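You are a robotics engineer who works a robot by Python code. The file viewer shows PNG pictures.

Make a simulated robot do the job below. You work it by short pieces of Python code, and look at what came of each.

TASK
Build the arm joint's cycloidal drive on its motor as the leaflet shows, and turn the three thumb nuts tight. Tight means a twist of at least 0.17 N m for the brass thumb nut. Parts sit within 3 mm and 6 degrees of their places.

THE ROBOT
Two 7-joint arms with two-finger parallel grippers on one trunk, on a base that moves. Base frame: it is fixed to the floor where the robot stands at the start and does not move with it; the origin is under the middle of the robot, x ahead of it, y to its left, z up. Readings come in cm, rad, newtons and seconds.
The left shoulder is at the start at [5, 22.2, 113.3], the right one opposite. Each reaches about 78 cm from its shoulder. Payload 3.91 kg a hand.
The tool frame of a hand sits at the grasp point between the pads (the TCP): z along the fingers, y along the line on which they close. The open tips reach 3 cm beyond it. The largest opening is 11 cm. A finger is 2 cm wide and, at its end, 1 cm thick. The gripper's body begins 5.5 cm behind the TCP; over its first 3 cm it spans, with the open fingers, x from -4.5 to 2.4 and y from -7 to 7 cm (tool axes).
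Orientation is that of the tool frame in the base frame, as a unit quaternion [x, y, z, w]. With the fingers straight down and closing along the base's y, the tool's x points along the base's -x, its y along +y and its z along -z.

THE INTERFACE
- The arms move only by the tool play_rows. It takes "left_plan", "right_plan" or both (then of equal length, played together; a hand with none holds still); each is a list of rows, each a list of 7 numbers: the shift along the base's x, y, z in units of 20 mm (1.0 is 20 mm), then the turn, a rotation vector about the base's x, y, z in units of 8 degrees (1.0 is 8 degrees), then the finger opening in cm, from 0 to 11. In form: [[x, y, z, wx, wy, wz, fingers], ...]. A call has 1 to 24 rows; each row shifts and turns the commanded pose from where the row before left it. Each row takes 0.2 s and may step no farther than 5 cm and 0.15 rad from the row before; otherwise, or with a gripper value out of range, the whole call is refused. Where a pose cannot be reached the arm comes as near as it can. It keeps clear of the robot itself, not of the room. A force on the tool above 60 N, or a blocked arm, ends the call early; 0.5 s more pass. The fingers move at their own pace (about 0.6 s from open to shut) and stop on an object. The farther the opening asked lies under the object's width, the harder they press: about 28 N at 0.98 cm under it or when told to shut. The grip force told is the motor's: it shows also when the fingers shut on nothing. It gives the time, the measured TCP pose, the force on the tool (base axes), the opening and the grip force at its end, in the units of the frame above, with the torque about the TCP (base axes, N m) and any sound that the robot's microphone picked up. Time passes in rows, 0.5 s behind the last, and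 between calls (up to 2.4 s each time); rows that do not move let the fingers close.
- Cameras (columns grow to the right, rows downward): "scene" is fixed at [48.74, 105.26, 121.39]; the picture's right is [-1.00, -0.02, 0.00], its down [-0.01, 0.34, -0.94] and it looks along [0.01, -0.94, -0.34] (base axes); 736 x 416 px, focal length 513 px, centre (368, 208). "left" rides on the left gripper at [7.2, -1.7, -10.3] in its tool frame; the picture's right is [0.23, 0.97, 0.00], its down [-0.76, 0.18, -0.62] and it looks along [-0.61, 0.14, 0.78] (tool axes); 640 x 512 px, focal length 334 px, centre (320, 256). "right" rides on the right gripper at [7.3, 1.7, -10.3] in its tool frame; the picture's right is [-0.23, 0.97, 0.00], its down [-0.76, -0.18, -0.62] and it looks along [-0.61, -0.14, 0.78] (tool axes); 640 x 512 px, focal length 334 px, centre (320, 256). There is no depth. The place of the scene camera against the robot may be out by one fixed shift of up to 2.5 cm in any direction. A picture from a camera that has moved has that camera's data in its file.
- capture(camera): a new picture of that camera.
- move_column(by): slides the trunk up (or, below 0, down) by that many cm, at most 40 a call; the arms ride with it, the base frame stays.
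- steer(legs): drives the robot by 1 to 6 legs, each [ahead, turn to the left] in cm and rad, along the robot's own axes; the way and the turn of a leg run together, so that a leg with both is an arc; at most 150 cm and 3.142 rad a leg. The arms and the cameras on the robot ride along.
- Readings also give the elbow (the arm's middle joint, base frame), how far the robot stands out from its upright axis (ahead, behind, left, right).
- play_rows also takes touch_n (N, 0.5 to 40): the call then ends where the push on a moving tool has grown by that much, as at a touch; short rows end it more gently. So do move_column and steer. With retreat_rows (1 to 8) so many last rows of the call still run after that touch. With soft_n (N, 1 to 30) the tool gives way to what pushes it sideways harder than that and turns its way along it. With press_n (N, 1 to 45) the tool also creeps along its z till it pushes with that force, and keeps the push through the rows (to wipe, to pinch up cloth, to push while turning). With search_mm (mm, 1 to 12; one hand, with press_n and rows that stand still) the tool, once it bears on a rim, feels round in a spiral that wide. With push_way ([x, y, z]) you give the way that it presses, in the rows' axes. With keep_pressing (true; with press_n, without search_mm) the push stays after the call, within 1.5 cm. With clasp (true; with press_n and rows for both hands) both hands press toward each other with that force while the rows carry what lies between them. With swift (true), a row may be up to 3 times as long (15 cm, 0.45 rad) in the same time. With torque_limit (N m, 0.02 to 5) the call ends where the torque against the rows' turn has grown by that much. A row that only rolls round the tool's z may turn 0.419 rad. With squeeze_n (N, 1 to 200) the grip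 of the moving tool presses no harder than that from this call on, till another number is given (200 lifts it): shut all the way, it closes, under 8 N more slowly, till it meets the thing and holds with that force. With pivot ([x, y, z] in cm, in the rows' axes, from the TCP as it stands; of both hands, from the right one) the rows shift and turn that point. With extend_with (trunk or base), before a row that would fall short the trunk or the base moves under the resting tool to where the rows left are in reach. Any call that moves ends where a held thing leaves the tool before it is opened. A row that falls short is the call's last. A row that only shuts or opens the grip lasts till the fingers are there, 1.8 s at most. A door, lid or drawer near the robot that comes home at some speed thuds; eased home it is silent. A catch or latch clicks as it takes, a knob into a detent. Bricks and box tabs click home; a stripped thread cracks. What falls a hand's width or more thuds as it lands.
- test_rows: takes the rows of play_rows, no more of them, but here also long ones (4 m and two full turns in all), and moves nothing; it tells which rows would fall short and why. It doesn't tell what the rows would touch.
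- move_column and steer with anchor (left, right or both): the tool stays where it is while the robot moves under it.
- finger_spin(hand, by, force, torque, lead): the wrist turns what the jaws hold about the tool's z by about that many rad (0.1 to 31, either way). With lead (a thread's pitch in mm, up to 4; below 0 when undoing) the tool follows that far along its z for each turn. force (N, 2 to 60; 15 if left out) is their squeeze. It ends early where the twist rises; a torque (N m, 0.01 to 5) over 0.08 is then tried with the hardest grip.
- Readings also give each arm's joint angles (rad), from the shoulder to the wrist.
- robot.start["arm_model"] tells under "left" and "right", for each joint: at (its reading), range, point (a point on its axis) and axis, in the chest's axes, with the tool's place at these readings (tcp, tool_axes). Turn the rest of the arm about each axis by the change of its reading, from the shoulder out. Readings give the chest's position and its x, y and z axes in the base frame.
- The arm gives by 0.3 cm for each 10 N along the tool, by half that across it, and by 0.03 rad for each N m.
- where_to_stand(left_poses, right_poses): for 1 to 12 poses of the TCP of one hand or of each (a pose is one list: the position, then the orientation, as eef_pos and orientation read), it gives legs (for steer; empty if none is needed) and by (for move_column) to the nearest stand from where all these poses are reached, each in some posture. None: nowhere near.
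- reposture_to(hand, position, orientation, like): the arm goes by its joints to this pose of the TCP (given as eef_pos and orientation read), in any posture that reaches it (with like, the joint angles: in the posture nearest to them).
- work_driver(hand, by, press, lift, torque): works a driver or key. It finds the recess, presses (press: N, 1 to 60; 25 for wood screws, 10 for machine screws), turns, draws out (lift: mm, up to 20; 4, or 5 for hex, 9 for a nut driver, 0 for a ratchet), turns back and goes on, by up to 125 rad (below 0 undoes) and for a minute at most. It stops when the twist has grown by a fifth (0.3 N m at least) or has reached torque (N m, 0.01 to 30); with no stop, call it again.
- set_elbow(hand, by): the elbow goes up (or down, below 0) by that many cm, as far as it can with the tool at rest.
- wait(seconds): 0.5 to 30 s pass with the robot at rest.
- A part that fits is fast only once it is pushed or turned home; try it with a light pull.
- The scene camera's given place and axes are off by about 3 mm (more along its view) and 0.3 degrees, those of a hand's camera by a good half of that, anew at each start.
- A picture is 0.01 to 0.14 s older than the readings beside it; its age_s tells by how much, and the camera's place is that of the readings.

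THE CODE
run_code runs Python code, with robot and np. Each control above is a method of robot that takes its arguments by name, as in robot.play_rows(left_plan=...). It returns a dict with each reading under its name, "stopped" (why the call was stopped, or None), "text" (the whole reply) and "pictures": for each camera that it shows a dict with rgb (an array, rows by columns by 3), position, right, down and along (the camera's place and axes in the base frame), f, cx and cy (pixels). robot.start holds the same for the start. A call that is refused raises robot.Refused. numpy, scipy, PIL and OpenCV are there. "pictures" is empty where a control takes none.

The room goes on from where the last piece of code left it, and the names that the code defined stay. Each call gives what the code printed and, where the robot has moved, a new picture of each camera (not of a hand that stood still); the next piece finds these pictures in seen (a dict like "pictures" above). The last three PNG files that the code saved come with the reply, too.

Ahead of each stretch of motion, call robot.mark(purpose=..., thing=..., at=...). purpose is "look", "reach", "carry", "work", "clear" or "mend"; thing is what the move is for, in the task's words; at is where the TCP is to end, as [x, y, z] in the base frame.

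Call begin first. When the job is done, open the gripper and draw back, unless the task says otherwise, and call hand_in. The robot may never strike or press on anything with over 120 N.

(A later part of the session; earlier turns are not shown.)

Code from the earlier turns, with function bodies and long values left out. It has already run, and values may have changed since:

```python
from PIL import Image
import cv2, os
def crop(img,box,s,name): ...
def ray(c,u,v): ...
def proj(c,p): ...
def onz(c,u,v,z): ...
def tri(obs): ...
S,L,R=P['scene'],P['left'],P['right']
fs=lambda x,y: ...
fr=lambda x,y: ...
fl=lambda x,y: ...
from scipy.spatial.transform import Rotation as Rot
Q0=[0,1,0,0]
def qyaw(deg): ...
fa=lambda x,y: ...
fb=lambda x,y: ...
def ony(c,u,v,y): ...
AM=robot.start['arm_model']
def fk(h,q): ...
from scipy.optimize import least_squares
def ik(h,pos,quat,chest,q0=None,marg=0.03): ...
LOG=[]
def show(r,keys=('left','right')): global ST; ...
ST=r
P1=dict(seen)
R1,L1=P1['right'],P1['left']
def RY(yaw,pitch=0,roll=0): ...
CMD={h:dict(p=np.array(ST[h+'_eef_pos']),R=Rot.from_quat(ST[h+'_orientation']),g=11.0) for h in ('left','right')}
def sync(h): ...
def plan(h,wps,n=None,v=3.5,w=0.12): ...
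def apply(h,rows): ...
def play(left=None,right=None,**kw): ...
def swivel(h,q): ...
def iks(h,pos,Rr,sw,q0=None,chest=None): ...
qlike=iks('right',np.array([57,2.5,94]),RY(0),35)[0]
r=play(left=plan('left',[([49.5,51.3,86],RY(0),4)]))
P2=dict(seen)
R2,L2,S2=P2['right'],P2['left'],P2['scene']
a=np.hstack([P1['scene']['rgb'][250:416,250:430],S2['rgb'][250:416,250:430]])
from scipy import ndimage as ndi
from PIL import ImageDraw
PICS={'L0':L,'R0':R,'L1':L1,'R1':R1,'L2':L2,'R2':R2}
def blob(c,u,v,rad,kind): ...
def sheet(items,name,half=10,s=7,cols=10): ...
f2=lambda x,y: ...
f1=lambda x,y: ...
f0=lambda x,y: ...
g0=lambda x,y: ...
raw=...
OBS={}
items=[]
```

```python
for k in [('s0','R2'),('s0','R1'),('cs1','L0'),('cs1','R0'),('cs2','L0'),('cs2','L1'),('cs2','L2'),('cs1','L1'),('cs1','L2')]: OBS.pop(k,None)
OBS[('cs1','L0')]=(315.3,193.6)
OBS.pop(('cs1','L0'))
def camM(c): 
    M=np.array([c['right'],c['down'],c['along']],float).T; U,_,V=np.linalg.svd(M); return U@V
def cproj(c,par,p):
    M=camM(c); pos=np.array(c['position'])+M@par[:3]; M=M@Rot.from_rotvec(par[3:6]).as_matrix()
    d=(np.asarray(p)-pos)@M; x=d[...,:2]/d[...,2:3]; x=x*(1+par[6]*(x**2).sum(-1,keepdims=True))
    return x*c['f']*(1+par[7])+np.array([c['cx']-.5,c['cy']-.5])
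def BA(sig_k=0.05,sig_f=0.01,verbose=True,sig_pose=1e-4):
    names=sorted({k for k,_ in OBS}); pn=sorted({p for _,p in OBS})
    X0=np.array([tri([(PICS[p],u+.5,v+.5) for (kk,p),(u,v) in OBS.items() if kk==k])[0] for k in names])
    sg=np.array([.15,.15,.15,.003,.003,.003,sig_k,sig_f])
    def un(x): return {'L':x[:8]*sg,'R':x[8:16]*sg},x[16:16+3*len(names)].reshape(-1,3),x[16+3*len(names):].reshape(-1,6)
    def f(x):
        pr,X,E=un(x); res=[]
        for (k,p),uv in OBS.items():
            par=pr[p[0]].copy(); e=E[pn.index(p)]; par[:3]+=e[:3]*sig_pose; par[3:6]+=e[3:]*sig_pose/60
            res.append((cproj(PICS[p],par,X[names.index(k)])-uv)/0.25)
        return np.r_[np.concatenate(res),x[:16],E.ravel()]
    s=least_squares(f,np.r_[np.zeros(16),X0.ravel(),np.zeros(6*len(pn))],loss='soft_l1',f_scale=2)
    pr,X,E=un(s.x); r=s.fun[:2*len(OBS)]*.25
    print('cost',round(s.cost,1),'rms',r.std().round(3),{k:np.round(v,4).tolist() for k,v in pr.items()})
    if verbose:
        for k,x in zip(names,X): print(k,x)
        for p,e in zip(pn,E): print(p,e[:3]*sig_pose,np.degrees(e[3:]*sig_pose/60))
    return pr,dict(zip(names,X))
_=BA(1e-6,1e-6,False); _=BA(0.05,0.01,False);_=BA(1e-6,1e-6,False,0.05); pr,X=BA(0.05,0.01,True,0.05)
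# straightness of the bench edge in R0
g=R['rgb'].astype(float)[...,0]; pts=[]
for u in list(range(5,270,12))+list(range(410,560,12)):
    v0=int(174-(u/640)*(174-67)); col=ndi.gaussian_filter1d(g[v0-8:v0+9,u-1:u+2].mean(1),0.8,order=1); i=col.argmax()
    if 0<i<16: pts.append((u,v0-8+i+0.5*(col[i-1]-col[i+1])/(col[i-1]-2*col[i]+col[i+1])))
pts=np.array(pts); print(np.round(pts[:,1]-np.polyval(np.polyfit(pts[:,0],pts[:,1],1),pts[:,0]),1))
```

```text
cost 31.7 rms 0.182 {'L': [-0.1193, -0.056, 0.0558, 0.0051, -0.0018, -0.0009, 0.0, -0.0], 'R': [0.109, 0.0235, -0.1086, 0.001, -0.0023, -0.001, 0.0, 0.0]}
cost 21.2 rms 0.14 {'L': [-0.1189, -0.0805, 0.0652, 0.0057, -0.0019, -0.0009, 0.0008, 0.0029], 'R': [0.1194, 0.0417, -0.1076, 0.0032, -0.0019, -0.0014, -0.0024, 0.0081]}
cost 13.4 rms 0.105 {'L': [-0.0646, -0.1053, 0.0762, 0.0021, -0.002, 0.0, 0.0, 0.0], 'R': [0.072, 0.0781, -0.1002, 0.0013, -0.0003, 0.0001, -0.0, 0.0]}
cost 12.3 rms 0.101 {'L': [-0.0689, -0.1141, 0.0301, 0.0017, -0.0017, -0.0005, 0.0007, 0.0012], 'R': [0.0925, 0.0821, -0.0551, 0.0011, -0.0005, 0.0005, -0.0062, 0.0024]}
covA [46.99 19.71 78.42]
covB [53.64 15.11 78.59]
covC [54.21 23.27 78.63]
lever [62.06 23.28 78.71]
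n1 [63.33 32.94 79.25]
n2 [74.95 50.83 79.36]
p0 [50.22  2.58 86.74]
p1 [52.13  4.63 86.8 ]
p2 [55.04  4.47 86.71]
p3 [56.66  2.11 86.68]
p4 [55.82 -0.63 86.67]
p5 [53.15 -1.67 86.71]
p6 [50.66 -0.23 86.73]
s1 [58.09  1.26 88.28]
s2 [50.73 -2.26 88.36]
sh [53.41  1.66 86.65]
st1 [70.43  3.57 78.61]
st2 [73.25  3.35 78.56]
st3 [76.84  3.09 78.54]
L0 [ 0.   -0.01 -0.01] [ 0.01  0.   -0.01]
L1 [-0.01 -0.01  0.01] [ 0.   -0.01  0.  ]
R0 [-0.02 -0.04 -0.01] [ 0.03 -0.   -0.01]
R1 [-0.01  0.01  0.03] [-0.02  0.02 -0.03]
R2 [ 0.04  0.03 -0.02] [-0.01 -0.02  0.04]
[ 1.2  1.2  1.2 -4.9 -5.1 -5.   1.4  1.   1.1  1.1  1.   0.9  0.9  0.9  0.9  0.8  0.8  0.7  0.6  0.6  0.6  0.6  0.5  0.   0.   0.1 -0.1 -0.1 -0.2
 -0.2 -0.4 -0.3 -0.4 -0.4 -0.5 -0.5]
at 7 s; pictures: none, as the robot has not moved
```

```python
pr,X=BA(1e-6,1e-6,False,0.04)
def cal(c,h):
    par=pr[h]; M=camM(c); pos=np.array(c['position'])+M@par[:3]; M=M@Rot.from_rotvec(par[3:6]).as_matrix()
    return dict(c,position=pos,right=M[:,0],down=M[:,1],along=M[:,2],cx=c['cx']-.5,cy=c['cy']-.5)
def top(c,cen,half,N=700,gam=1.0,grid=None,draw=None):
    """top view at height cen[2]; +x up, +y left"""
    a=(np.arange(N)-N/2+.5)*2*half/N; Y,Xx=np.meshgrid(cen[1]-a,cen[0]-a)
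    uv=proj(c,np.stack([Xx,Y,np.full_like(Xx,cen[2])],-1)).astype(np.float32)
    im=cv2.remap(c['rgb'],uv[...,0],uv[...,1],cv2.INTER_CUBIC)
    im=Image.fromarray((255*(im/255.)**gam).astype(np.uint8)); d=ImageDraw.Draw(im)
    px=lambda p:(N/2-(p[1]-cen[1])*N/2/half,N/2-(p[0]-cen[0])*N/2/half)
    if grid:
        for x in np.arange(np.ceil((cen[0]-half)/grid)*grid,cen[0]+half,grid):
            v=px((x,0))[1]; d.line([0,v,10,v],fill=(255,0,255)); d.text((12,v-5),f'{x:.1f}',fill=(255,0,255))
        for y in np.arange(np.ceil((cen[1]-half)/grid)*grid,cen[1]+half,grid):
            u=px((0,y))[0]; d.line([u,0,u,10],fill=(255,0,255)); d.text((u-10,12),f'{y:.1f}',fill=(255,0,255))
    for pl in (draw or []):
        d.line([px(p) for p in pl],fill=(0,255,255))
    return im
def circ(cen,r,n=60): t=np.linspace(0,2*np.pi,n); return np.c_[cen[0]+r*np.cos(t),cen[1]+r*np.sin(t)]
def hcat(ims,name):
    o=Image.new('RGB',(sum(i.width for i in ims),max(i.height for i in ims)));x=0
    for i in ims: o.paste(i,(x,0)); x+=i.width
    o.save(name)
cR2,cL2,cL1,cR1=cal(R2,'R'),cal(L2,'L'),cal(L1,'L'),cal(R1,'R')
pins=np.array([X[f'p{i}'] for i in range(7)]); MC=pins.mean(0); print(MC,np.linalg.norm(pins[:,:2]-MC[:2],axis=1),np.degrees(np.arctan2(*(pins-MC)[:,1::-1].T)))
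hcat([top(cR2,[MC[0],MC[1],86.65],0.8,grid=.2,gam=0.6),top(cR2,[MC[0],MC[1],86.65],0.8,grid=.2,gam=3)],'a.png')
print(onz(cL2,177,131,79.2))
hcat([top(cL2,onz(cL2,178,130,79.2),1.4,grid=.2),top(cL1,onz(cL1,471,29,79.2),1.4,grid=.2)],'b.png')
g=onz(cL1,273.5,161,79.2); print(g)
hcat([top(cL1,g,1.4,grid=.2),top(cR1,onz(cR1,548,128,79.2),1.4,grid=.2)],'c.png')
```

```text
cost 14.5 rms 0.108 {'L': [-0.0751, -0.1099, 0.0799, 0.0025, -0.0021, -0.0001, -0.0, 0.0], 'R': [0.0818, 0.0789, -0.108, 0.0015, -0.0008, -0.0001, -0.0, 0.0]}
[53.33  1.59 86.74] [3.3  3.27 3.31 3.31 3.3  3.29 3.28] [ 162.88  112.55   60.06    8.81  -42.57  -94.13 -145.74]
[49.5  43.81 79.2 ]
[69.95 30.33 79.2 ]
at 7 s; pictures: a.png, b.png, c.png
```

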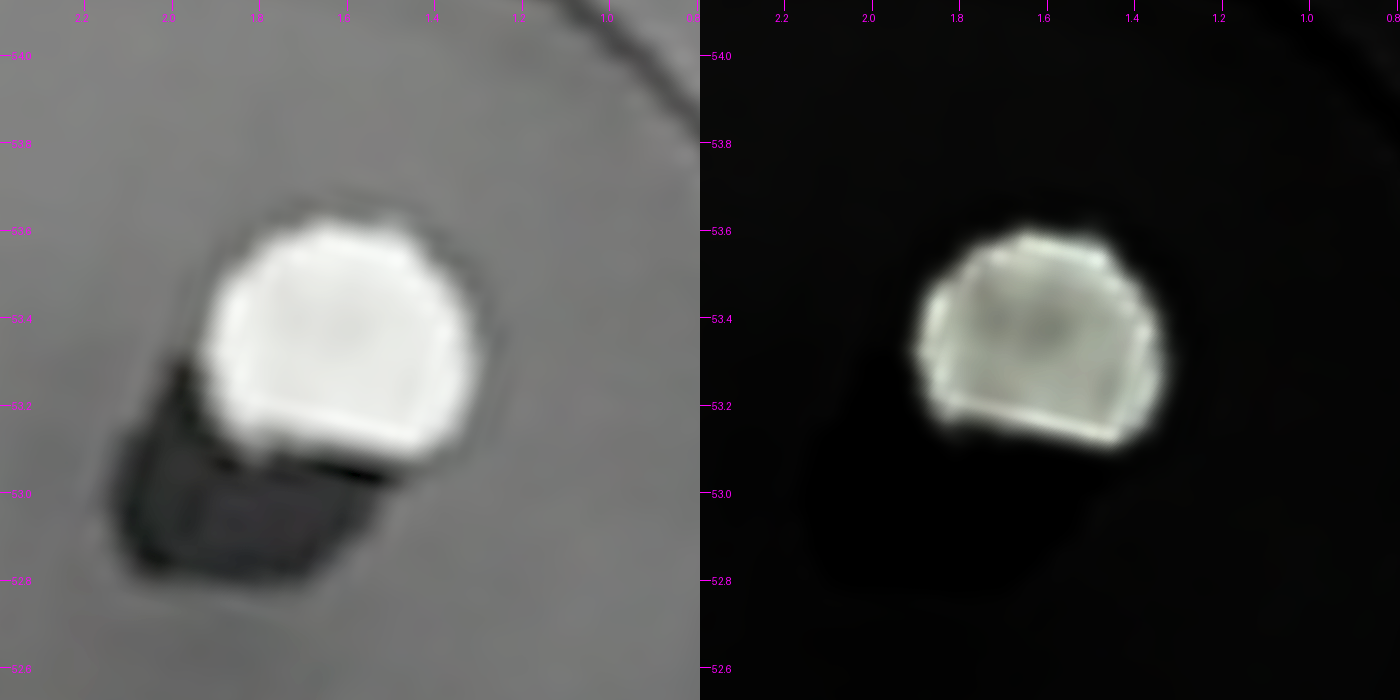

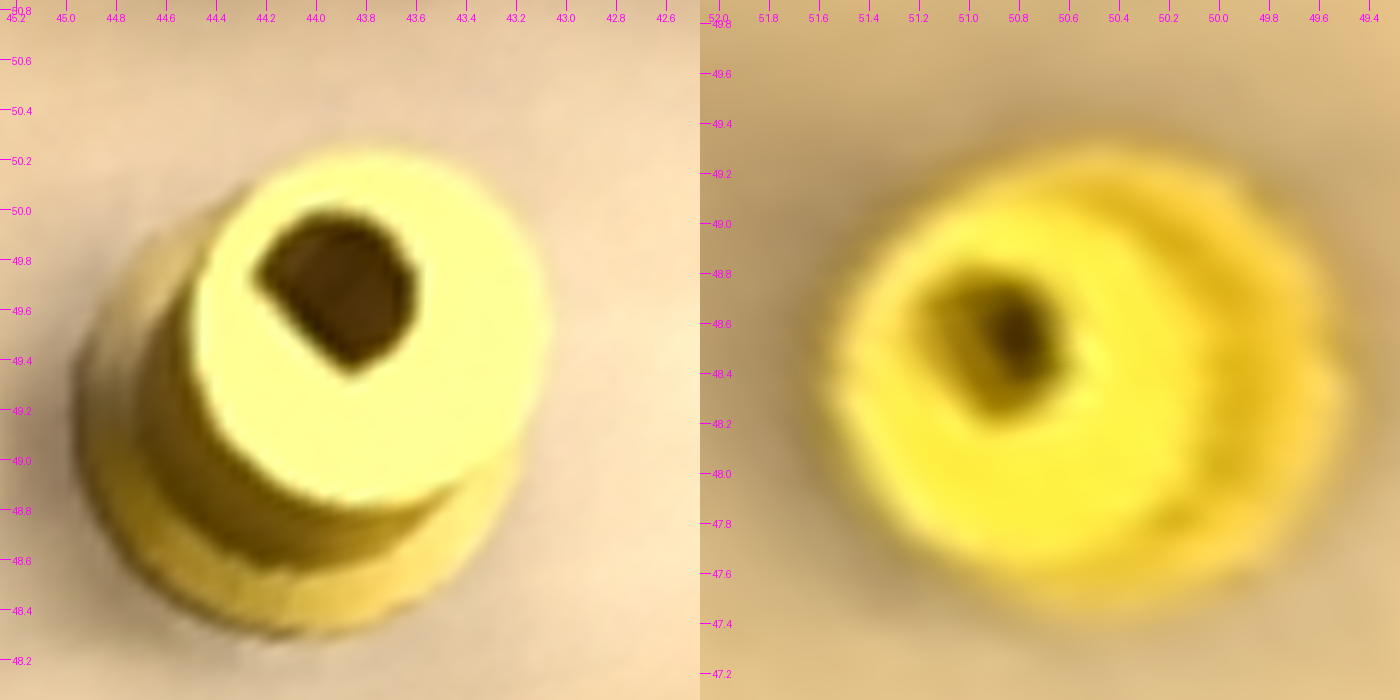

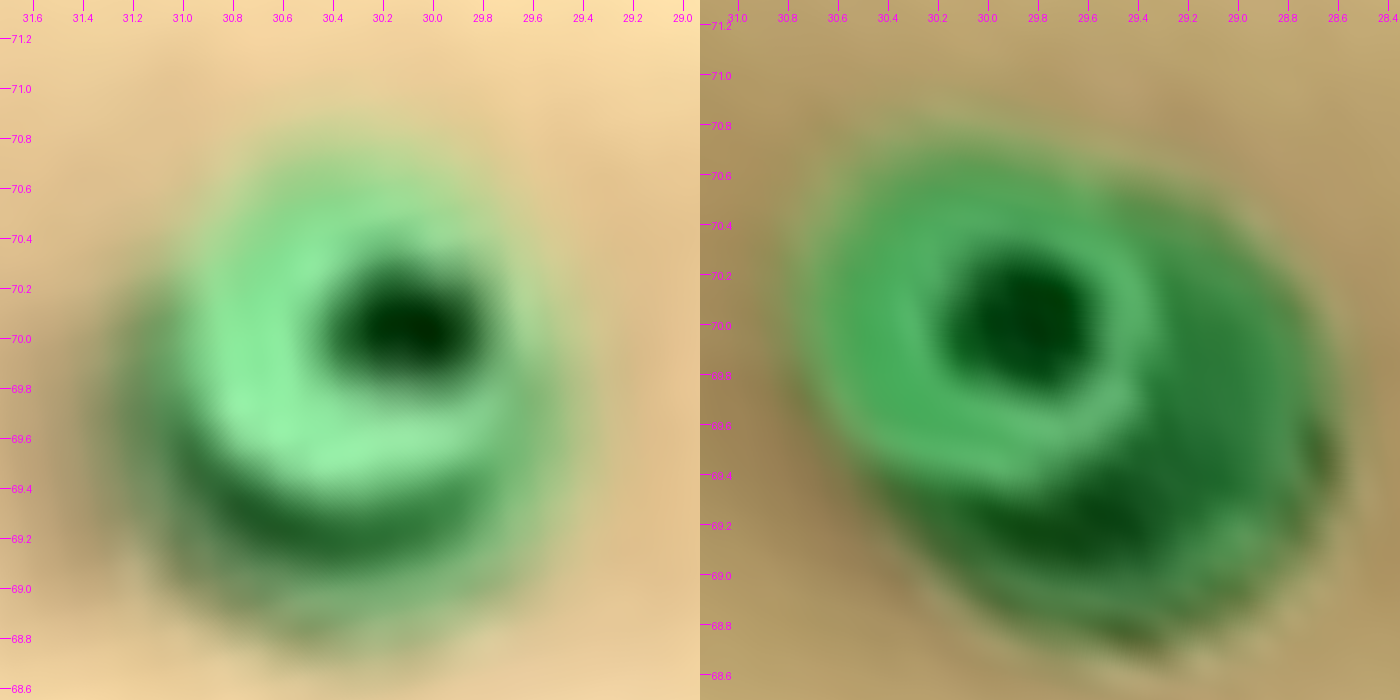

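```python
# nominal camera-in-tool transforms (mean over the readings)
def camtool(h,pairs):
    ps=[];Rs=[]
    for st,c in pairs:
        Rm=Rot.from_quat(st[h+'_orientation']).as_matrix(); ps.append(Rm.T@(c['position']-np.array(st[h+'_eef_pos']))); Rs.append(Rm.T@camM(c))
    return np.array(ps),Rot.from_matrix(Rs).mean().as_matrix()
print(camtool('left',[(robot.start,L),(LOG[0],L1),(LOG[1],L2)]))
print(camtool('right',[(robot.start,R),(LOG[1],R2)]))
CT={'left':(np.array([7.2,-1.7,-10.35]),camtool('left',[(robot.start,L),(LOG[0],L1),(LOG[1],L2)])[1]),
    'right':(np.array([7.27,1.72,-10.38]),camtool('right',[(robot.start,R),(LOG[1],R2)])[1])}
def toolpose(h,c):
    t,Rc=CT[h]; Rm=camM(c)@Rc.T; return np.array(c['position'])-Rm@t,Rm
def overlay(c,polys,box,s,gam=1.0):
    im=Image.fromarray((255*(c['rgb']/255.)**gam).astype(np.uint8)).crop(box); im=im.resize((im.width*s,im.height*s),Image.BICUBIC); d=ImageDraw.Draw(im)
    for pl in polys:
        uv=(proj(c,np.array(pl))+.5-np.array(box[:2]))*s; d.line([tuple(x) for x in uv],fill=(255,0,255))
    return im
def fingers(h,c,w):
    p,Rm=toolpose(h,c); out=[]
    for sg in (1,-1):
        out.append([p+Rm@np.array(v) for v in [(1,sg*w/2,0),(1,sg*w/2,3),(-1,sg*w/2,3),(-1,sg*w/2,0)]])
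        out.append([p+Rm@np.array(v) for v in [(1,sg*w/2,3),(1,sg*(w/2+1),3),(1,sg*(w/2+1),2)]])
    return out
overlay(cL2,fingers('left',L2,4.0),(210,150,440,300),6,0.6).save('a.png')
hcat([overlay(cL1,fingers('left',L1,11.03),(120,130,220,250),7,0.6),overlay(cL1,fingers('left',L1,11.03),(410,190,510,310),7,0.6)],'b.png')
hcat([overlay(cR2,fingers('right',R2,11.0),(140,185,240,305),7,0.5),overlay(cR2,fingers('right',R2,11.0),(420,125,520,245),7,0.6)],'c.png')
```

```text
(array([[  7.16,  -1.6 , -10.35],
       [  7.08,  -1.62, -10.47],
       [  7.18,  -1.63, -10.38]]), array([[ 0.23, -0.76, -0.61],
       [ 0.97,  0.18,  0.14],
       [-0.  , -0.62,  0.78]]))
(array([[  7.34,   1.86, -10.5 ],
       [  7.42,   1.69, -10.31]]), array([[-0.23, -0.76, -0.61],
       [ 0.97, -0.18, -0.14],
       [ 0.  , -0.62,  0.78]]))
at 7 s; pictures: a.png, b.png, c.png
```

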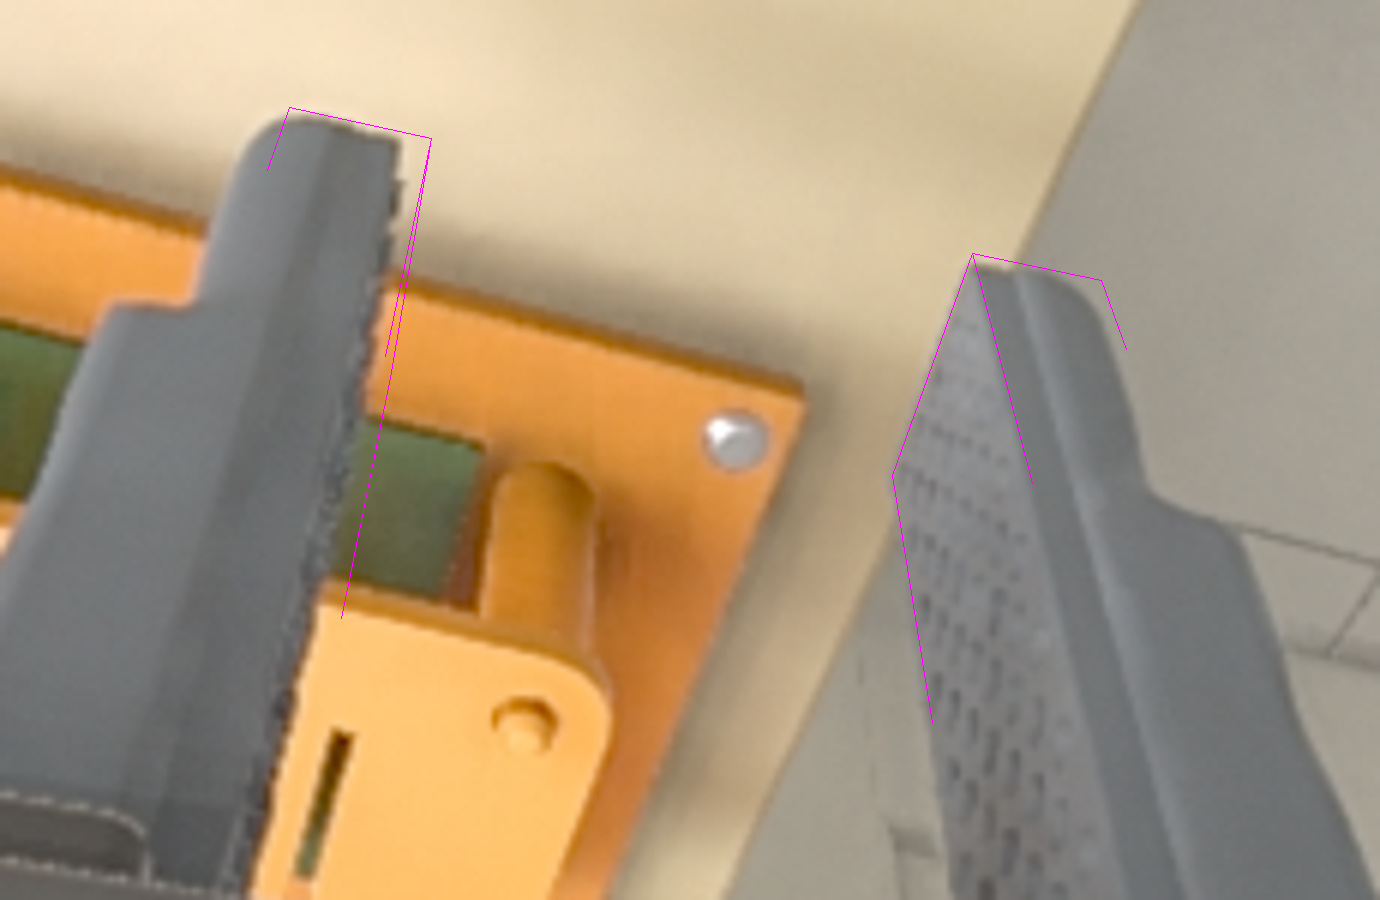

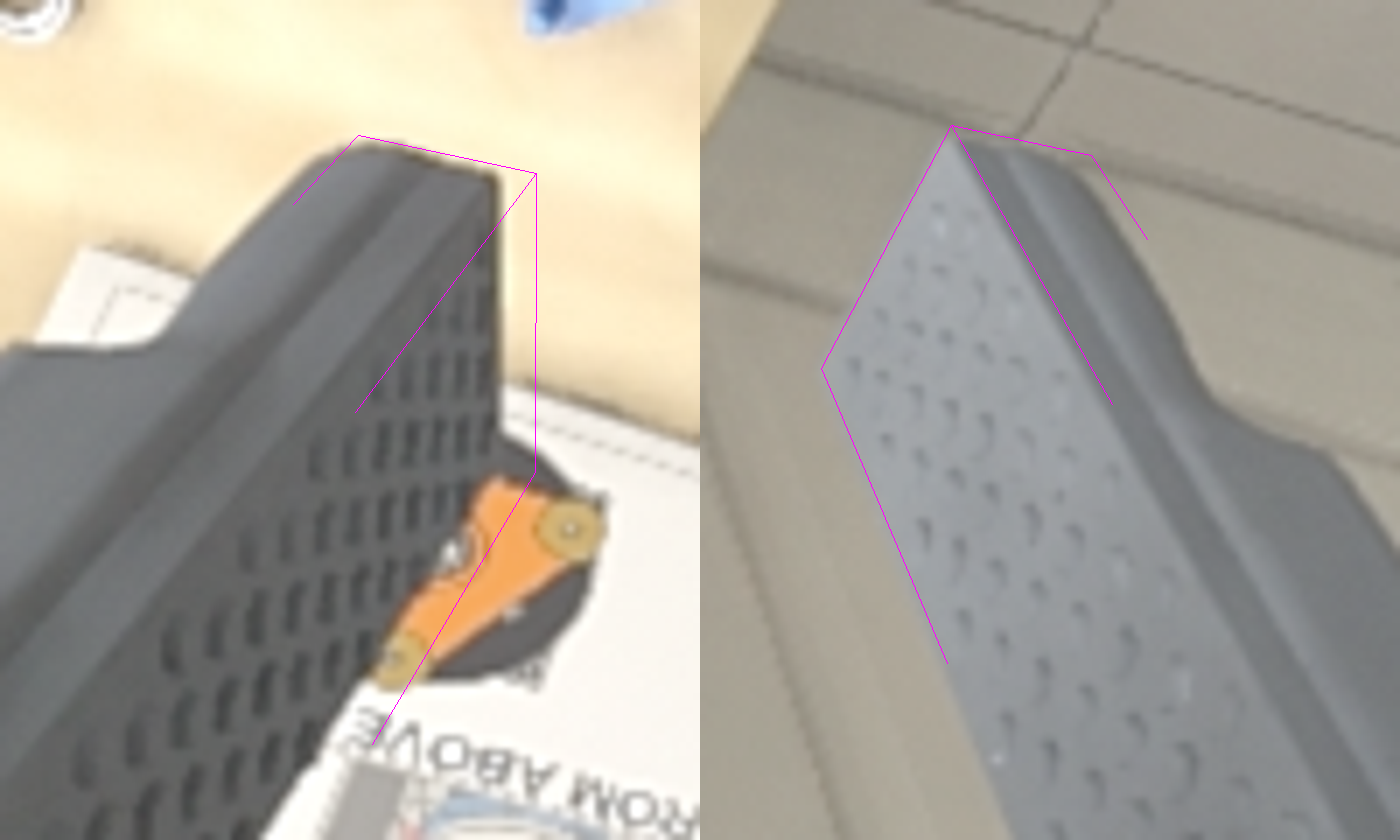

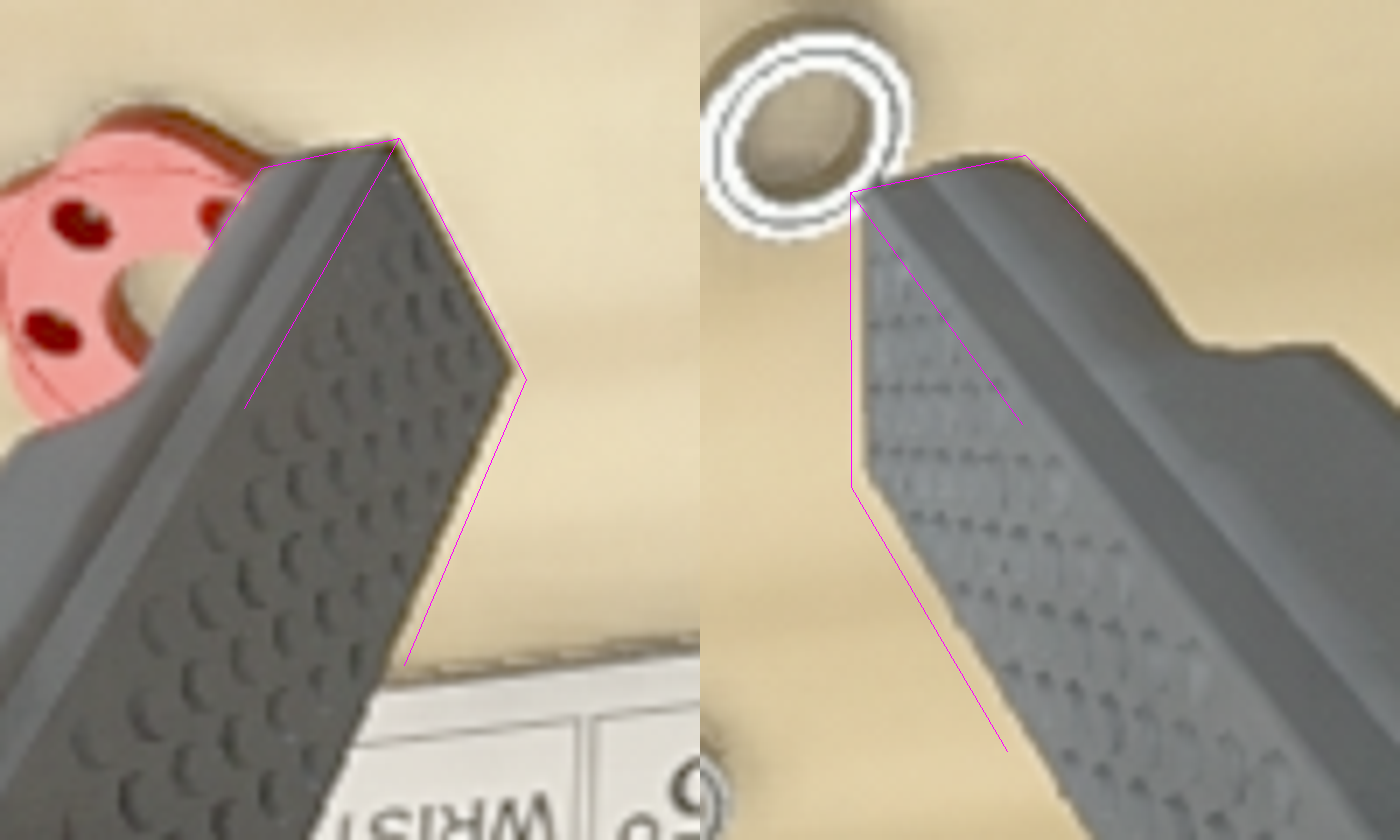

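```python
FO={'left':[(L2,4.0,-1,1,276.2,173.0),(L2,4.0,1,1,372.0,193.8),(L2,4.0,1,-1,358.7,228.3),(L1,11.03,-1,1,190.5,154.8),(L1,11.03,-1,-1,191.4,196.6),(L1,11.03,1,1,446.2,209.2),(L1,11.03,1,-1,427.5,242.1)],
'right':[(R2,11.0,-1,1,195.5,204.6),(R2,11.0,-1,-1,213.2,237.4),(R2,11.0,1,1,442.9,151.6),(R2,11.0,1,-1,443.2,191.4)]}
def fitf(h,fixb=None):
    def f(x):
        res=[]
        for c,w,sy,sx,u,v in FO[h]:
            p,Rm=toolpose(h,c); q=p+Rm@(np.array([sx*x[3],sy*(w/2+x[4]),3])+x[:3]); res+=list(proj(cal(c,h[0].upper()),q)-[u,v])
        if fixb is not None: res.append(100*(x[4]-fixb))
        return res
    s=least_squares(f,[0,0,0,1,0]); print(h,np.round(s.x,3).tolist(),np.round(s.fun,1)); return s.x
xl=fitf('left'); xr=fitf('right',xl[4])
# colour-mask fit of the yellow cam in L2
def mask_contour(c,uv,rad,fn,s=8):
    n=int(2*rad*s); xs=uv[0]+(np.arange(n)-n/2)/s; ys=uv[1]+(np.arange(n)-n/2)/s; Xx,Y=np.meshgrid(xs,ys)
    im=cv2.remap(c['rgb'],Xx.astype(np.float32),Y.astype(np.float32),cv2.INTER_CUBIC).astype(float)
    m=fn(im); lab,_=ndi.label(m); k=lab[n//2,n//2]
    if k==0: k=np.bincount(lab[lab>0]).argmax()
    cs,_=cv2.findContours((lab==k).astype(np.uint8),cv2.RETR_EXTERNAL,cv2.CHAIN_APPROX_NONE); cs=max(cs,key=len)[:,0]
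    return np.c_[xs[cs[:,0]],ys[cs[:,1]]]
def fitcirc(p):
    f=lambda x:np.hypot(p[:,0]-x[0],p[:,1]-x[1])-x[2]
    s=least_squares(f,[*p[:,:2].mean(0),p[:,0].std()*1.4],loss='soft_l1',f_scale=0.02); return s.x
def fitD(p):
    def f(x):
        d=p[:,:2]-x[:2]; return np.maximum(np.hypot(*d.T)-x[2],d@[np.cos(x[3]),np.sin(x[3])]-x[4])
    best=min((least_squares(f,[*p[:,:2].mean(0),0.32,a,0.2]) for a in np.arange(0,6.28,0.5)),key=lambda s:s.cost)
    x=best.x; return x[:2],x[2],np.degrees(x[3])%360,x[4],best.fun.std()
def toz(c,uv,z): return np.array([onz(c,u,v,z) for u,v in uv])
cc=mask_contour(cL2,(179,135),12,lambda im:im[...,1]<150); print(fitD(toz(cL2,cc,79.1)))
cc=mask_contour(cR2,(284.5,95.5),10,lambda im:im[...,1]>160); print(fitD(toz(cR2,cc,86.7)))
cc=mask_contour(cL2,(170,125),22,lambda im:(im[...,1]>238)&(im[...,2]<165)); print(fitcirc(toz(cL2,cc,79.1)))
```

```text
left [-0.018, -0.087, -0.04, 0.961, 0.116] [ 0.2  0.1 -0.1 -0.4  0.3  0.6  0.2  0.1 -0.3 -0.5 -0.5 -0.1  0.3  0.3]
right [-0.012, 0.003, 0.123, 0.956, 0.116] [ 0.2 -0.1 -0.3 -0.3  0.2 -0.  -0.1  0.3  0. ]
(array([49.71, 43.89]), np.float64(0.3194243698686781), np.float64(133.79243005383313), np.float64(0.20296132115120086), np.float64(0.005203882340972436))
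(array([53.3 ,  1.62]), np.float64(0.2873490672149187), np.float64(170.0791258344886), np.float64(0.18319045064537529), np.float64(0.005175755500238823))
[49.57 43.75  0.69]
at 7 s; pictures: none, as the robot has not moved
```

```python
TIP={'left':np.array([xl[0],xl[1],3+xl[2]]),'right':np.array([xr[0],xr[1],3+xr[2]])}
def tipw(h,c): p,Rm=toolpose(h,c); return p+Rm@TIP[h]
def yawof(h,c): return (Rot.from_matrix(toolpose(h,c)[1])*Rot.from_quat(Q0).inv()).as_euler('xyz',degrees=True)
bA=onz(cR2,434.3,143.3,78.7); print(bA, tipw('left',L2),CMD['left']['p'],yawof('left',L2),tipw('right',R2),CMD['right']['p'],yawof('right',R2))
robot.mark(purpose='reach',thing='yellow cam (left) and first bearing (right)',at=[49.5,43.85,83.3])
lr=plan('left',[([49.45,45,85.2],RY(-8),3.3),([49.45,43.85,83.3],RY(-10),3.0)],n=7)
rr=plan('right',[([bA[0]-0.6,bA[1]-1.5,91],RY(-3),4.5),([bA[0],bA[1],83.3],RY(-4),3.8)],n=7)
r=play(left=lr,right=rr)
```

```text
[60.88 10.78 78.7 ] [49.73 51.31 83.18] [49.5 51.3 86. ] [-0.1   0.16 -0.17] [57.01  2.44 90.86] [57.   2.5 94. ] [-0.01  0.05 -0.23]
t 9.2 stopped: None
left [49.59, 43.81, 83.4] rot [  0.01  -0.11 -10.1 ] F [0.2, 1.1, 0.3] M [0.01, -0.03, 0.02] w 3.01 gf 0.1 el [26.67, 51.87, 117.85] q [0.387, 1.766, -0.932, 2.077, 1.468, -1.012, 0.234]
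right [61.14, 10.98, 83.36] rot [-0.23  0.11 -4.13] F [0.5, 0.4, 0.3] M [0.01, -0.02, 0.01] w 3.81 gf 0.1 el [55.61, -14.03, 115.68] q [1.682, -0.223, -2.103, 1.302, -1.288, 1.075, -1.648]
["left joints allow a turn about the tool's z of: [3.142, -2.793]", "right joints allow a turn about the tool's z of: [4.712, -1.396]"]
at 9 s; pictures: scene, right, left
```

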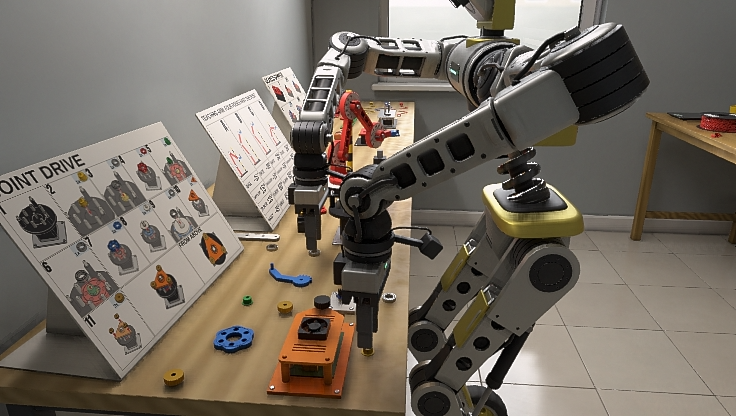

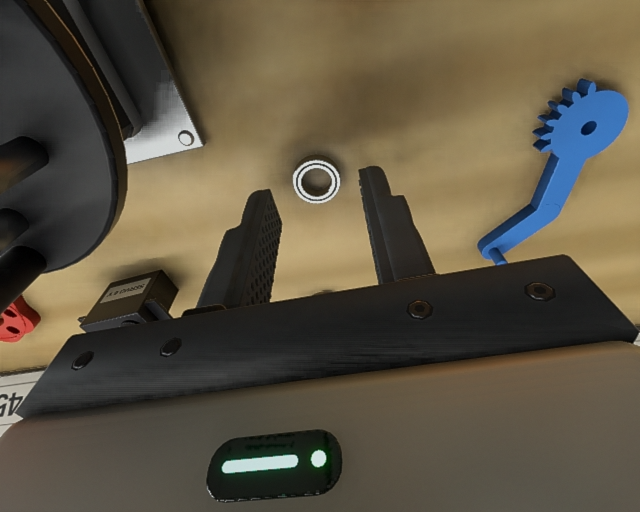

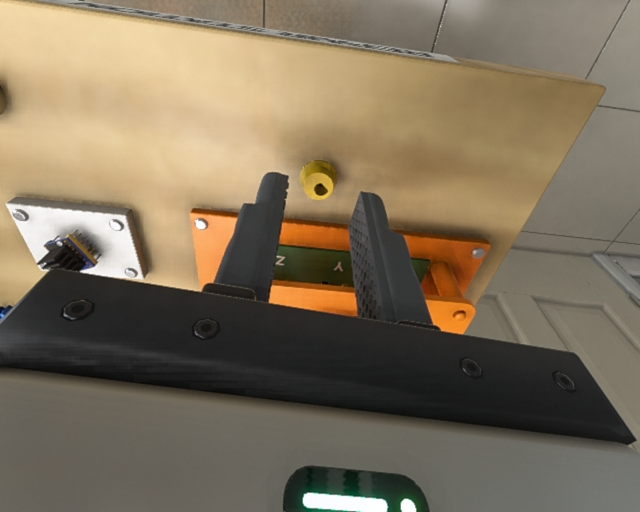

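```python
P3=dict(seen); L3,R3=P3['left'],P3['right']; PICS.update(L3=L3,R3=R3)
cL3,cR3=cal(L3,'L'),cal(R3,'R')
def holeD(c,uv,z,rad=10,ch=1):
    pt=c['rgb'][int(uv[1])-rad:int(uv[1])+rad,int(uv[0])-rad:int(uv[0])+rad,ch].astype(float); th=(np.percentile(pt,4)+np.percentile(pt,70))/2
    cc=mask_contour(c,uv,rad,lambda im:im[...,ch]<th); return fitD(toz(c,cc,z))
a=holeD(cL3,(319.5,189),79.1); b=holeD(cL2,(179,135),79.1); print(a,b)
ua=proj(cL3,[*a[0],79.1]); ub=proj(cL2,[*b[0],79.1]); camhole,e=tri([(cL3,*ua),(cL2,*ub)]); print('cam hole',camhole,e)
def ringfit(c,cen,z,r0,r1,kind='dark',it=3):
    """fit a circle to the darkest ring / strongest edge between r0 and r1 in the plane z"""
    g=c['rgb'].astype(np.float32).mean(2) if c['rgb'].ndim==3 else c['rgb']; cen=np.array(cen[:2],float)
    for _ in range(it):
        t=np.linspace(0,2*np.pi,72,endpoint=False); rr=np.linspace(r0,r1,60)
        Pw=np.stack([cen[0]+np.outer(np.cos(t),rr),cen[1]+np.outer(np.sin(t),rr),np.full((72,60),z)],-1)
        uv=proj(c,Pw).astype(np.float32); w=cv2.remap(g,uv[...,0],uv[...,1],cv2.INTER_CUBIC)
        w={'dark':-w,'up':np.gradient(w,axis=1),'down':-np.gradient(w,axis=1),'edge':abs(np.gradient(w,axis=1))}[kind]
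        i=w.argmax(1); ok=(i>0)&(i<59); x=fitcirc(Pw[np.arange(72),i][ok]); cen=x[:2]
    return x
x3=ringfit(cR3,onz(cR3,316,181,78.7),78.7,0.85,1.1); x2=ringfit(cR2,bA,78.7,0.85,1.1); print(x3,x2)
bA,e=tri([(cR3,*proj(cR3,[*x3[:2],78.7])),(cR2,*proj(cR2,[*x2[:2],78.7]))]); print('bearing',bA,e)
print('tips',tipw('left',L3),CMD['left']['p'],tipw('right',R3),CMD['right']['p'])
hcat([top(cL3,camhole,1.5,grid=.2),top(cR3,bA,1.5,grid=.2)],'a.png')
for nm,c,uv,k in [('lever',R3,(588.5,127.5),'d')]: OBS[(nm,'R3')]=blob(c,*uv,12,k)
print(tri([(cal(PICS[p],p[0]),u,v) for (k,p),(u,v) in OBS.items() if k=='lever']))
```

```text
(array([49.81, 43.77]), np.float64(0.32468001699311727), np.float64(132.0816104043618), np.float64(0.21507781298796355), np.float64(0.005936000273860847)) (array([49.71, 43.89]), np.float64(0.3194243698686781), np.float64(133.79243005383313), np.float64(0.20296132115120086), np.float64(0.005203882340972436))
cam hole [49.87 43.79 78.87] [array([ 0.3, -1.2]), array([-0.4,  1.1])]
[61.09 10.82  0.98] [60.98 10.81  0.98]
bearing [61.04 10.82 78.69] [array([-0.3, -1. ]), array([0.1, 0.7])]
tips [49.72 43.75 80.6 ] [49.45 43.85 83.3 ] [61.15 10.9  80.24] [60.88 10.78 83.3 ]
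(array([62.05, 23.24, 78.65]), [array([ 0., -0.]), array([-0.1,  0.1]), array([-0.5,  0.4]), array([0.4, 0.6]), array([ 1. , -2.5])])
at 9 s; pictures: a.png
```

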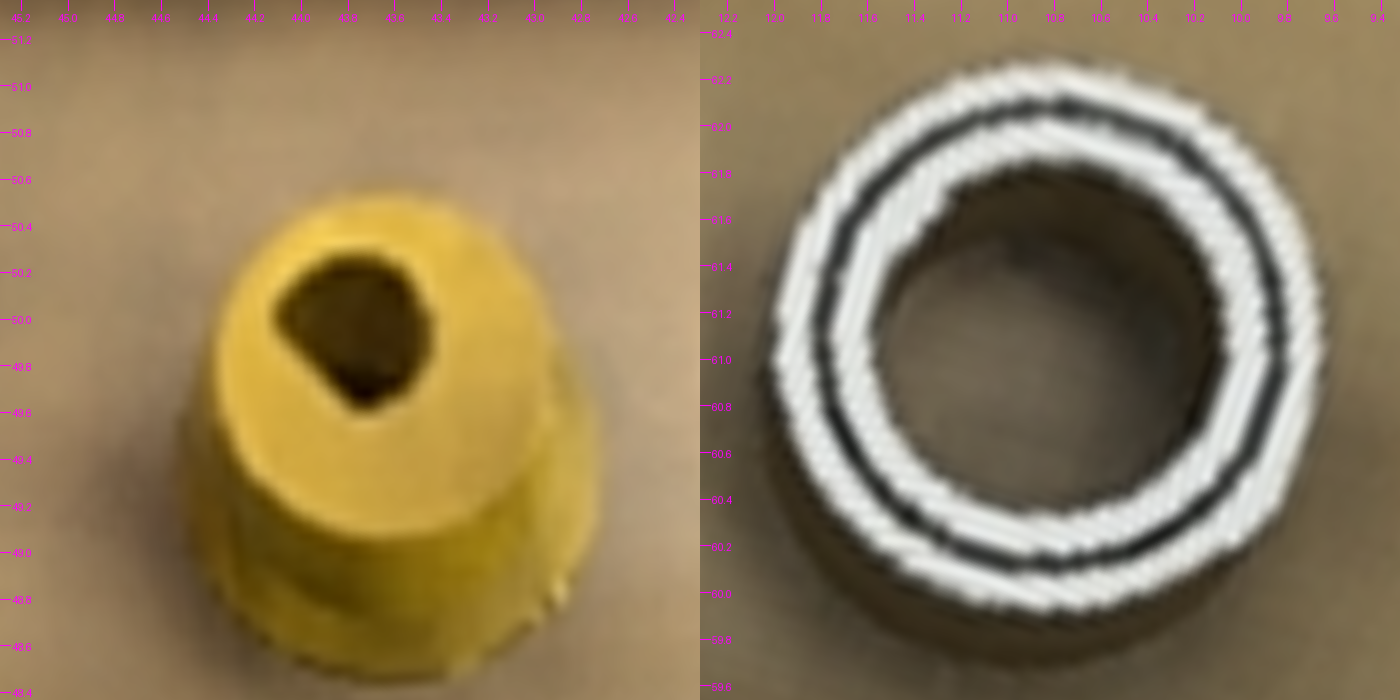

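```python
def rel(h,d,dyaw=0,g=None,n=None,**kw):
    c=CMD[h]; return plan(h,[(c['p']+np.array(d,float),Rot.from_euler('z',dyaw,degrees=True)*c['R'],g)],n=n,**kw)
def rowsof(steps,g): return [[s[0]/2,s[1]/2,s[2]/2,0,0,(s[3]/8 if len(s)>3 else 0),g] for s in [[float(x) for x in s] for s in steps]]
def snap(h):
    c=robot.capture(camera=h)['pictures'][h]; return c
robot.mark(purpose='reach',thing='first bearing',at=[61.1,10.8,81.3])
r=play(right=rowsof([(-0.03,-0.04,-0.5),(-0.03,-0.04,-0.5),(0,0,-0.4),(0,0,-0.25)]+[(0,0,-0.1)]*9,3.8),touch_n=3)
print(r['pictures'].keys())
R4=snap('right'); print(tipw('right',R4),yawof('right',R4))
```

```text
t 12.4 stopped: stopped in row 13 (right hand): the force on the tool changed by as much as was asked; the commanded pose now lies on the row's line, as far along as the tool got
right [60.83, 10.69, 80.93] rot [-0.12  0.11 -4.24] F [0.1, 0.0, 0.6] M [-0.02, -0.02, -0.04] w 3.83 gf 0.1 el [55.84, -14.09, 113.03] q [1.604, -0.211, -2.089, 1.29, -1.375, 1.082, -1.627]
["right joints allow a turn about the tool's z of: [4.712, -1.396]", "stopped in row 13 (right hand): the force on the tool changed by as much as was asked; the commanded pose now lies on the row's line, as far along as the tool got"]
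dict_keys([])
[60.87 10.73 77.78] [-0.2   0.05 -4.22]
at 12 s; pictures: scene, right
```

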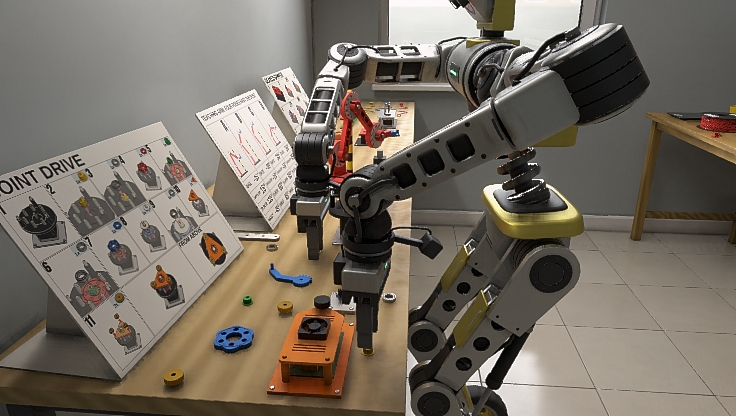

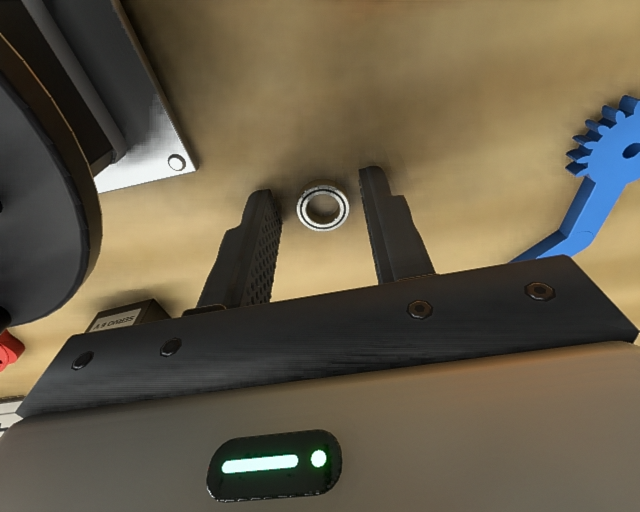

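```python
PICS['R4']=R4; cR4=cal(R4,'R')
for z in (78.4,78.5,78.7):
    print(z,[ringfit(c,[61.05,10.82],z,0.8,1.15) for c in (cR2,cR3,cR4)])
R4b=seen['right']; print(R4b['position'],R4['position'],R3['position'])
for r_,c in ((LOG[-2],R3),(LOG[-1],R4)):
    print(r_['right_eef_pos'],toolpose('right',c)[0],fk('right',r_['right_joint angles'])[0],r_['chest position'],r_['chest axes'])
print(CMD['right']['p'])
crop(R4['rgb'],(240,150,400,260),8,'a.png')
```

```text
78.4 [array([61.11, 10.88,  0.99]), array([60.9 , 10.95,  0.99]), array([61.15, 10.87,  0.99])]
78.5 [array([61.07, 10.86,  0.98]), array([60.86, 10.96,  0.99]), array([61.09, 10.89,  0.98])]
78.7 [array([60.98, 10.81,  0.98]), array([61.09, 10.82,  0.98]), array([60.98, 10.92,  0.97])]
[53.75 13.02 91.28] [53.75 13.02 91.28] [54.04 13.15 93.76]
[61.14, 10.98, 83.36] [61.14 10.9  83.37] [ 39.2   11.   -30.11] [22.0, -0.08, 113.38] [[1.0, 0.0, 0.0], [0.0, 1.0, 0.0], [0.0, 0.0, 1.0]]
[60.83, 10.69, 80.93] [60.86 10.73 80.9 ] [ 38.91  10.76 -32.31] [21.88, 0.12, 113.37] [[1.0, 0.0, 0.0], [0.0, 1.0, 0.0], [0.0, 0.0, 1.0]]
[60.83 10.69 80.93]
at 12 s; pictures: a.png
```

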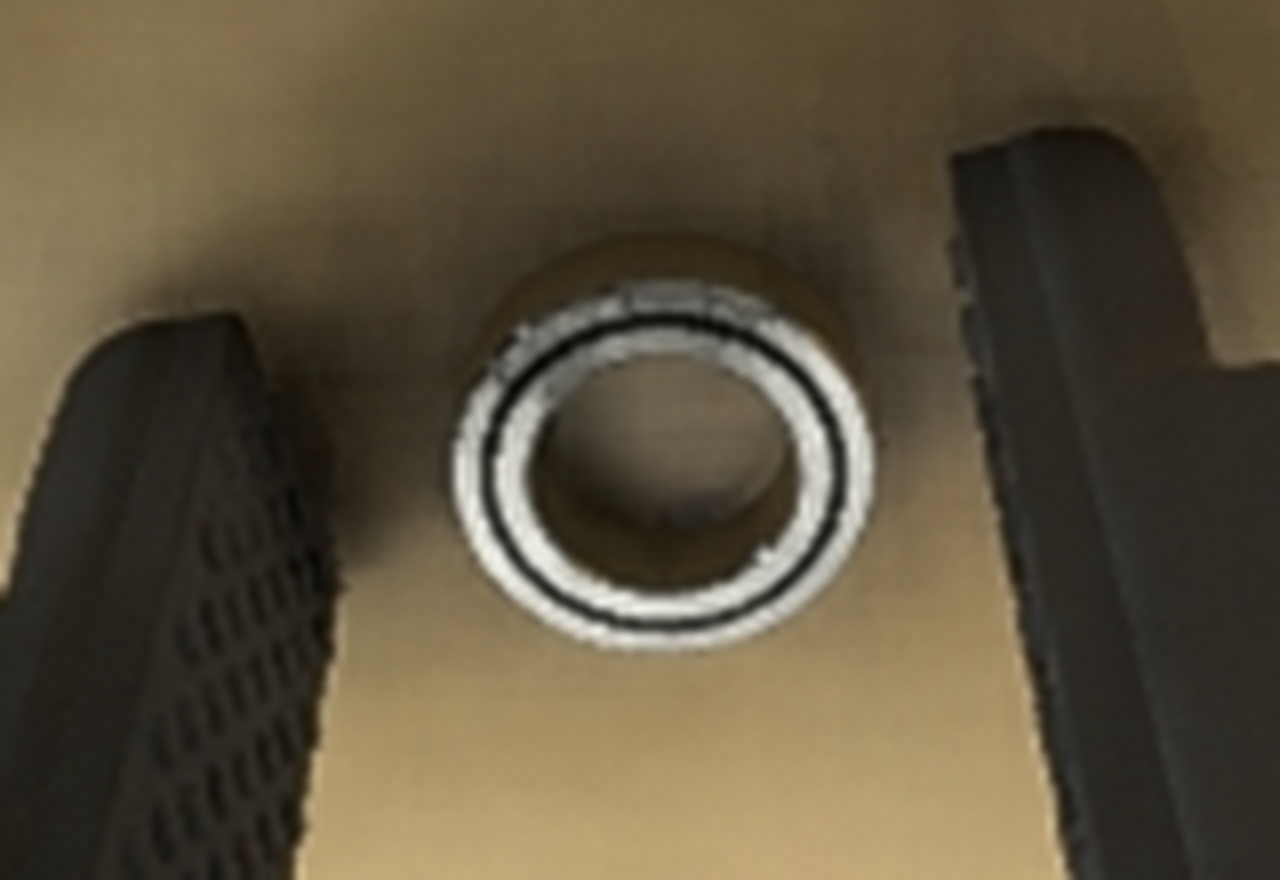

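```python
robot.mark(purpose='reach',thing='yellow cam (left) and first bearing (right)',at=[49.5,43.7,81.2])
lr=rowsof([(0.01,-0.06,-0.7),(0.01,-0.06,-0.7),(0,-0.03,-0.5),(0,0,-0.2)],3.0)+rowsof([(0,0,0)],3.0)+rowsof([(0,0,0)],0.0)
rr=rowsof([(0.1,0.07,0.1),(0.1,0.08,0.02),(0,0,0)],3.8)+rowsof([(0,0,0)]*3,0.0)
r=play(left=lr,right=rr)
L5,R5=snap('left'),snap('right'); print(tipw('left',L5),CMD['left']['p'],tipw('right',R5),CMD['right']['p'])
hcat([overlay(L5,[],(270,160,380,250),6,0.7),overlay(R5,[],(270,160,380,250),6,0.7)],'a.png')
```

```text
t 14.0 stopped: None
left [49.7, 43.75, 81.25] rot [  0.01  -0.11 -10.1 ] F [0.0, 0.2, -0.5] M [-0.02, 0.03, -0.03] w 1.34 gf 27.5 el [26.79, 51.99, 116.01] q [0.363, 1.719, -0.949, 2.049, 1.417, -0.99, 0.253]
right [60.93, 10.86, 81.16] rot [ 0.    0.   -4.24] F [-0.6, 0.7, 0.3] M [-0.03, 0.0, 0.05] w 2.28 gf 27.6 el [55.84, -14.09, 113.03] q [1.606, -0.211, -2.086, 1.286, -1.374, 1.084, -1.628]
["left joints allow a turn about the tool's z of: [3.142, -2.618]", "right joints allow a turn about the tool's z of: [4.712, -1.396]"]
[49.64 43.69 78.27] [49.47 43.7  81.2 ] [60.93 10.83 77.92] [61.03 10.84 81.05]
at 14 s; pictures: scene, right, left, a.png
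```

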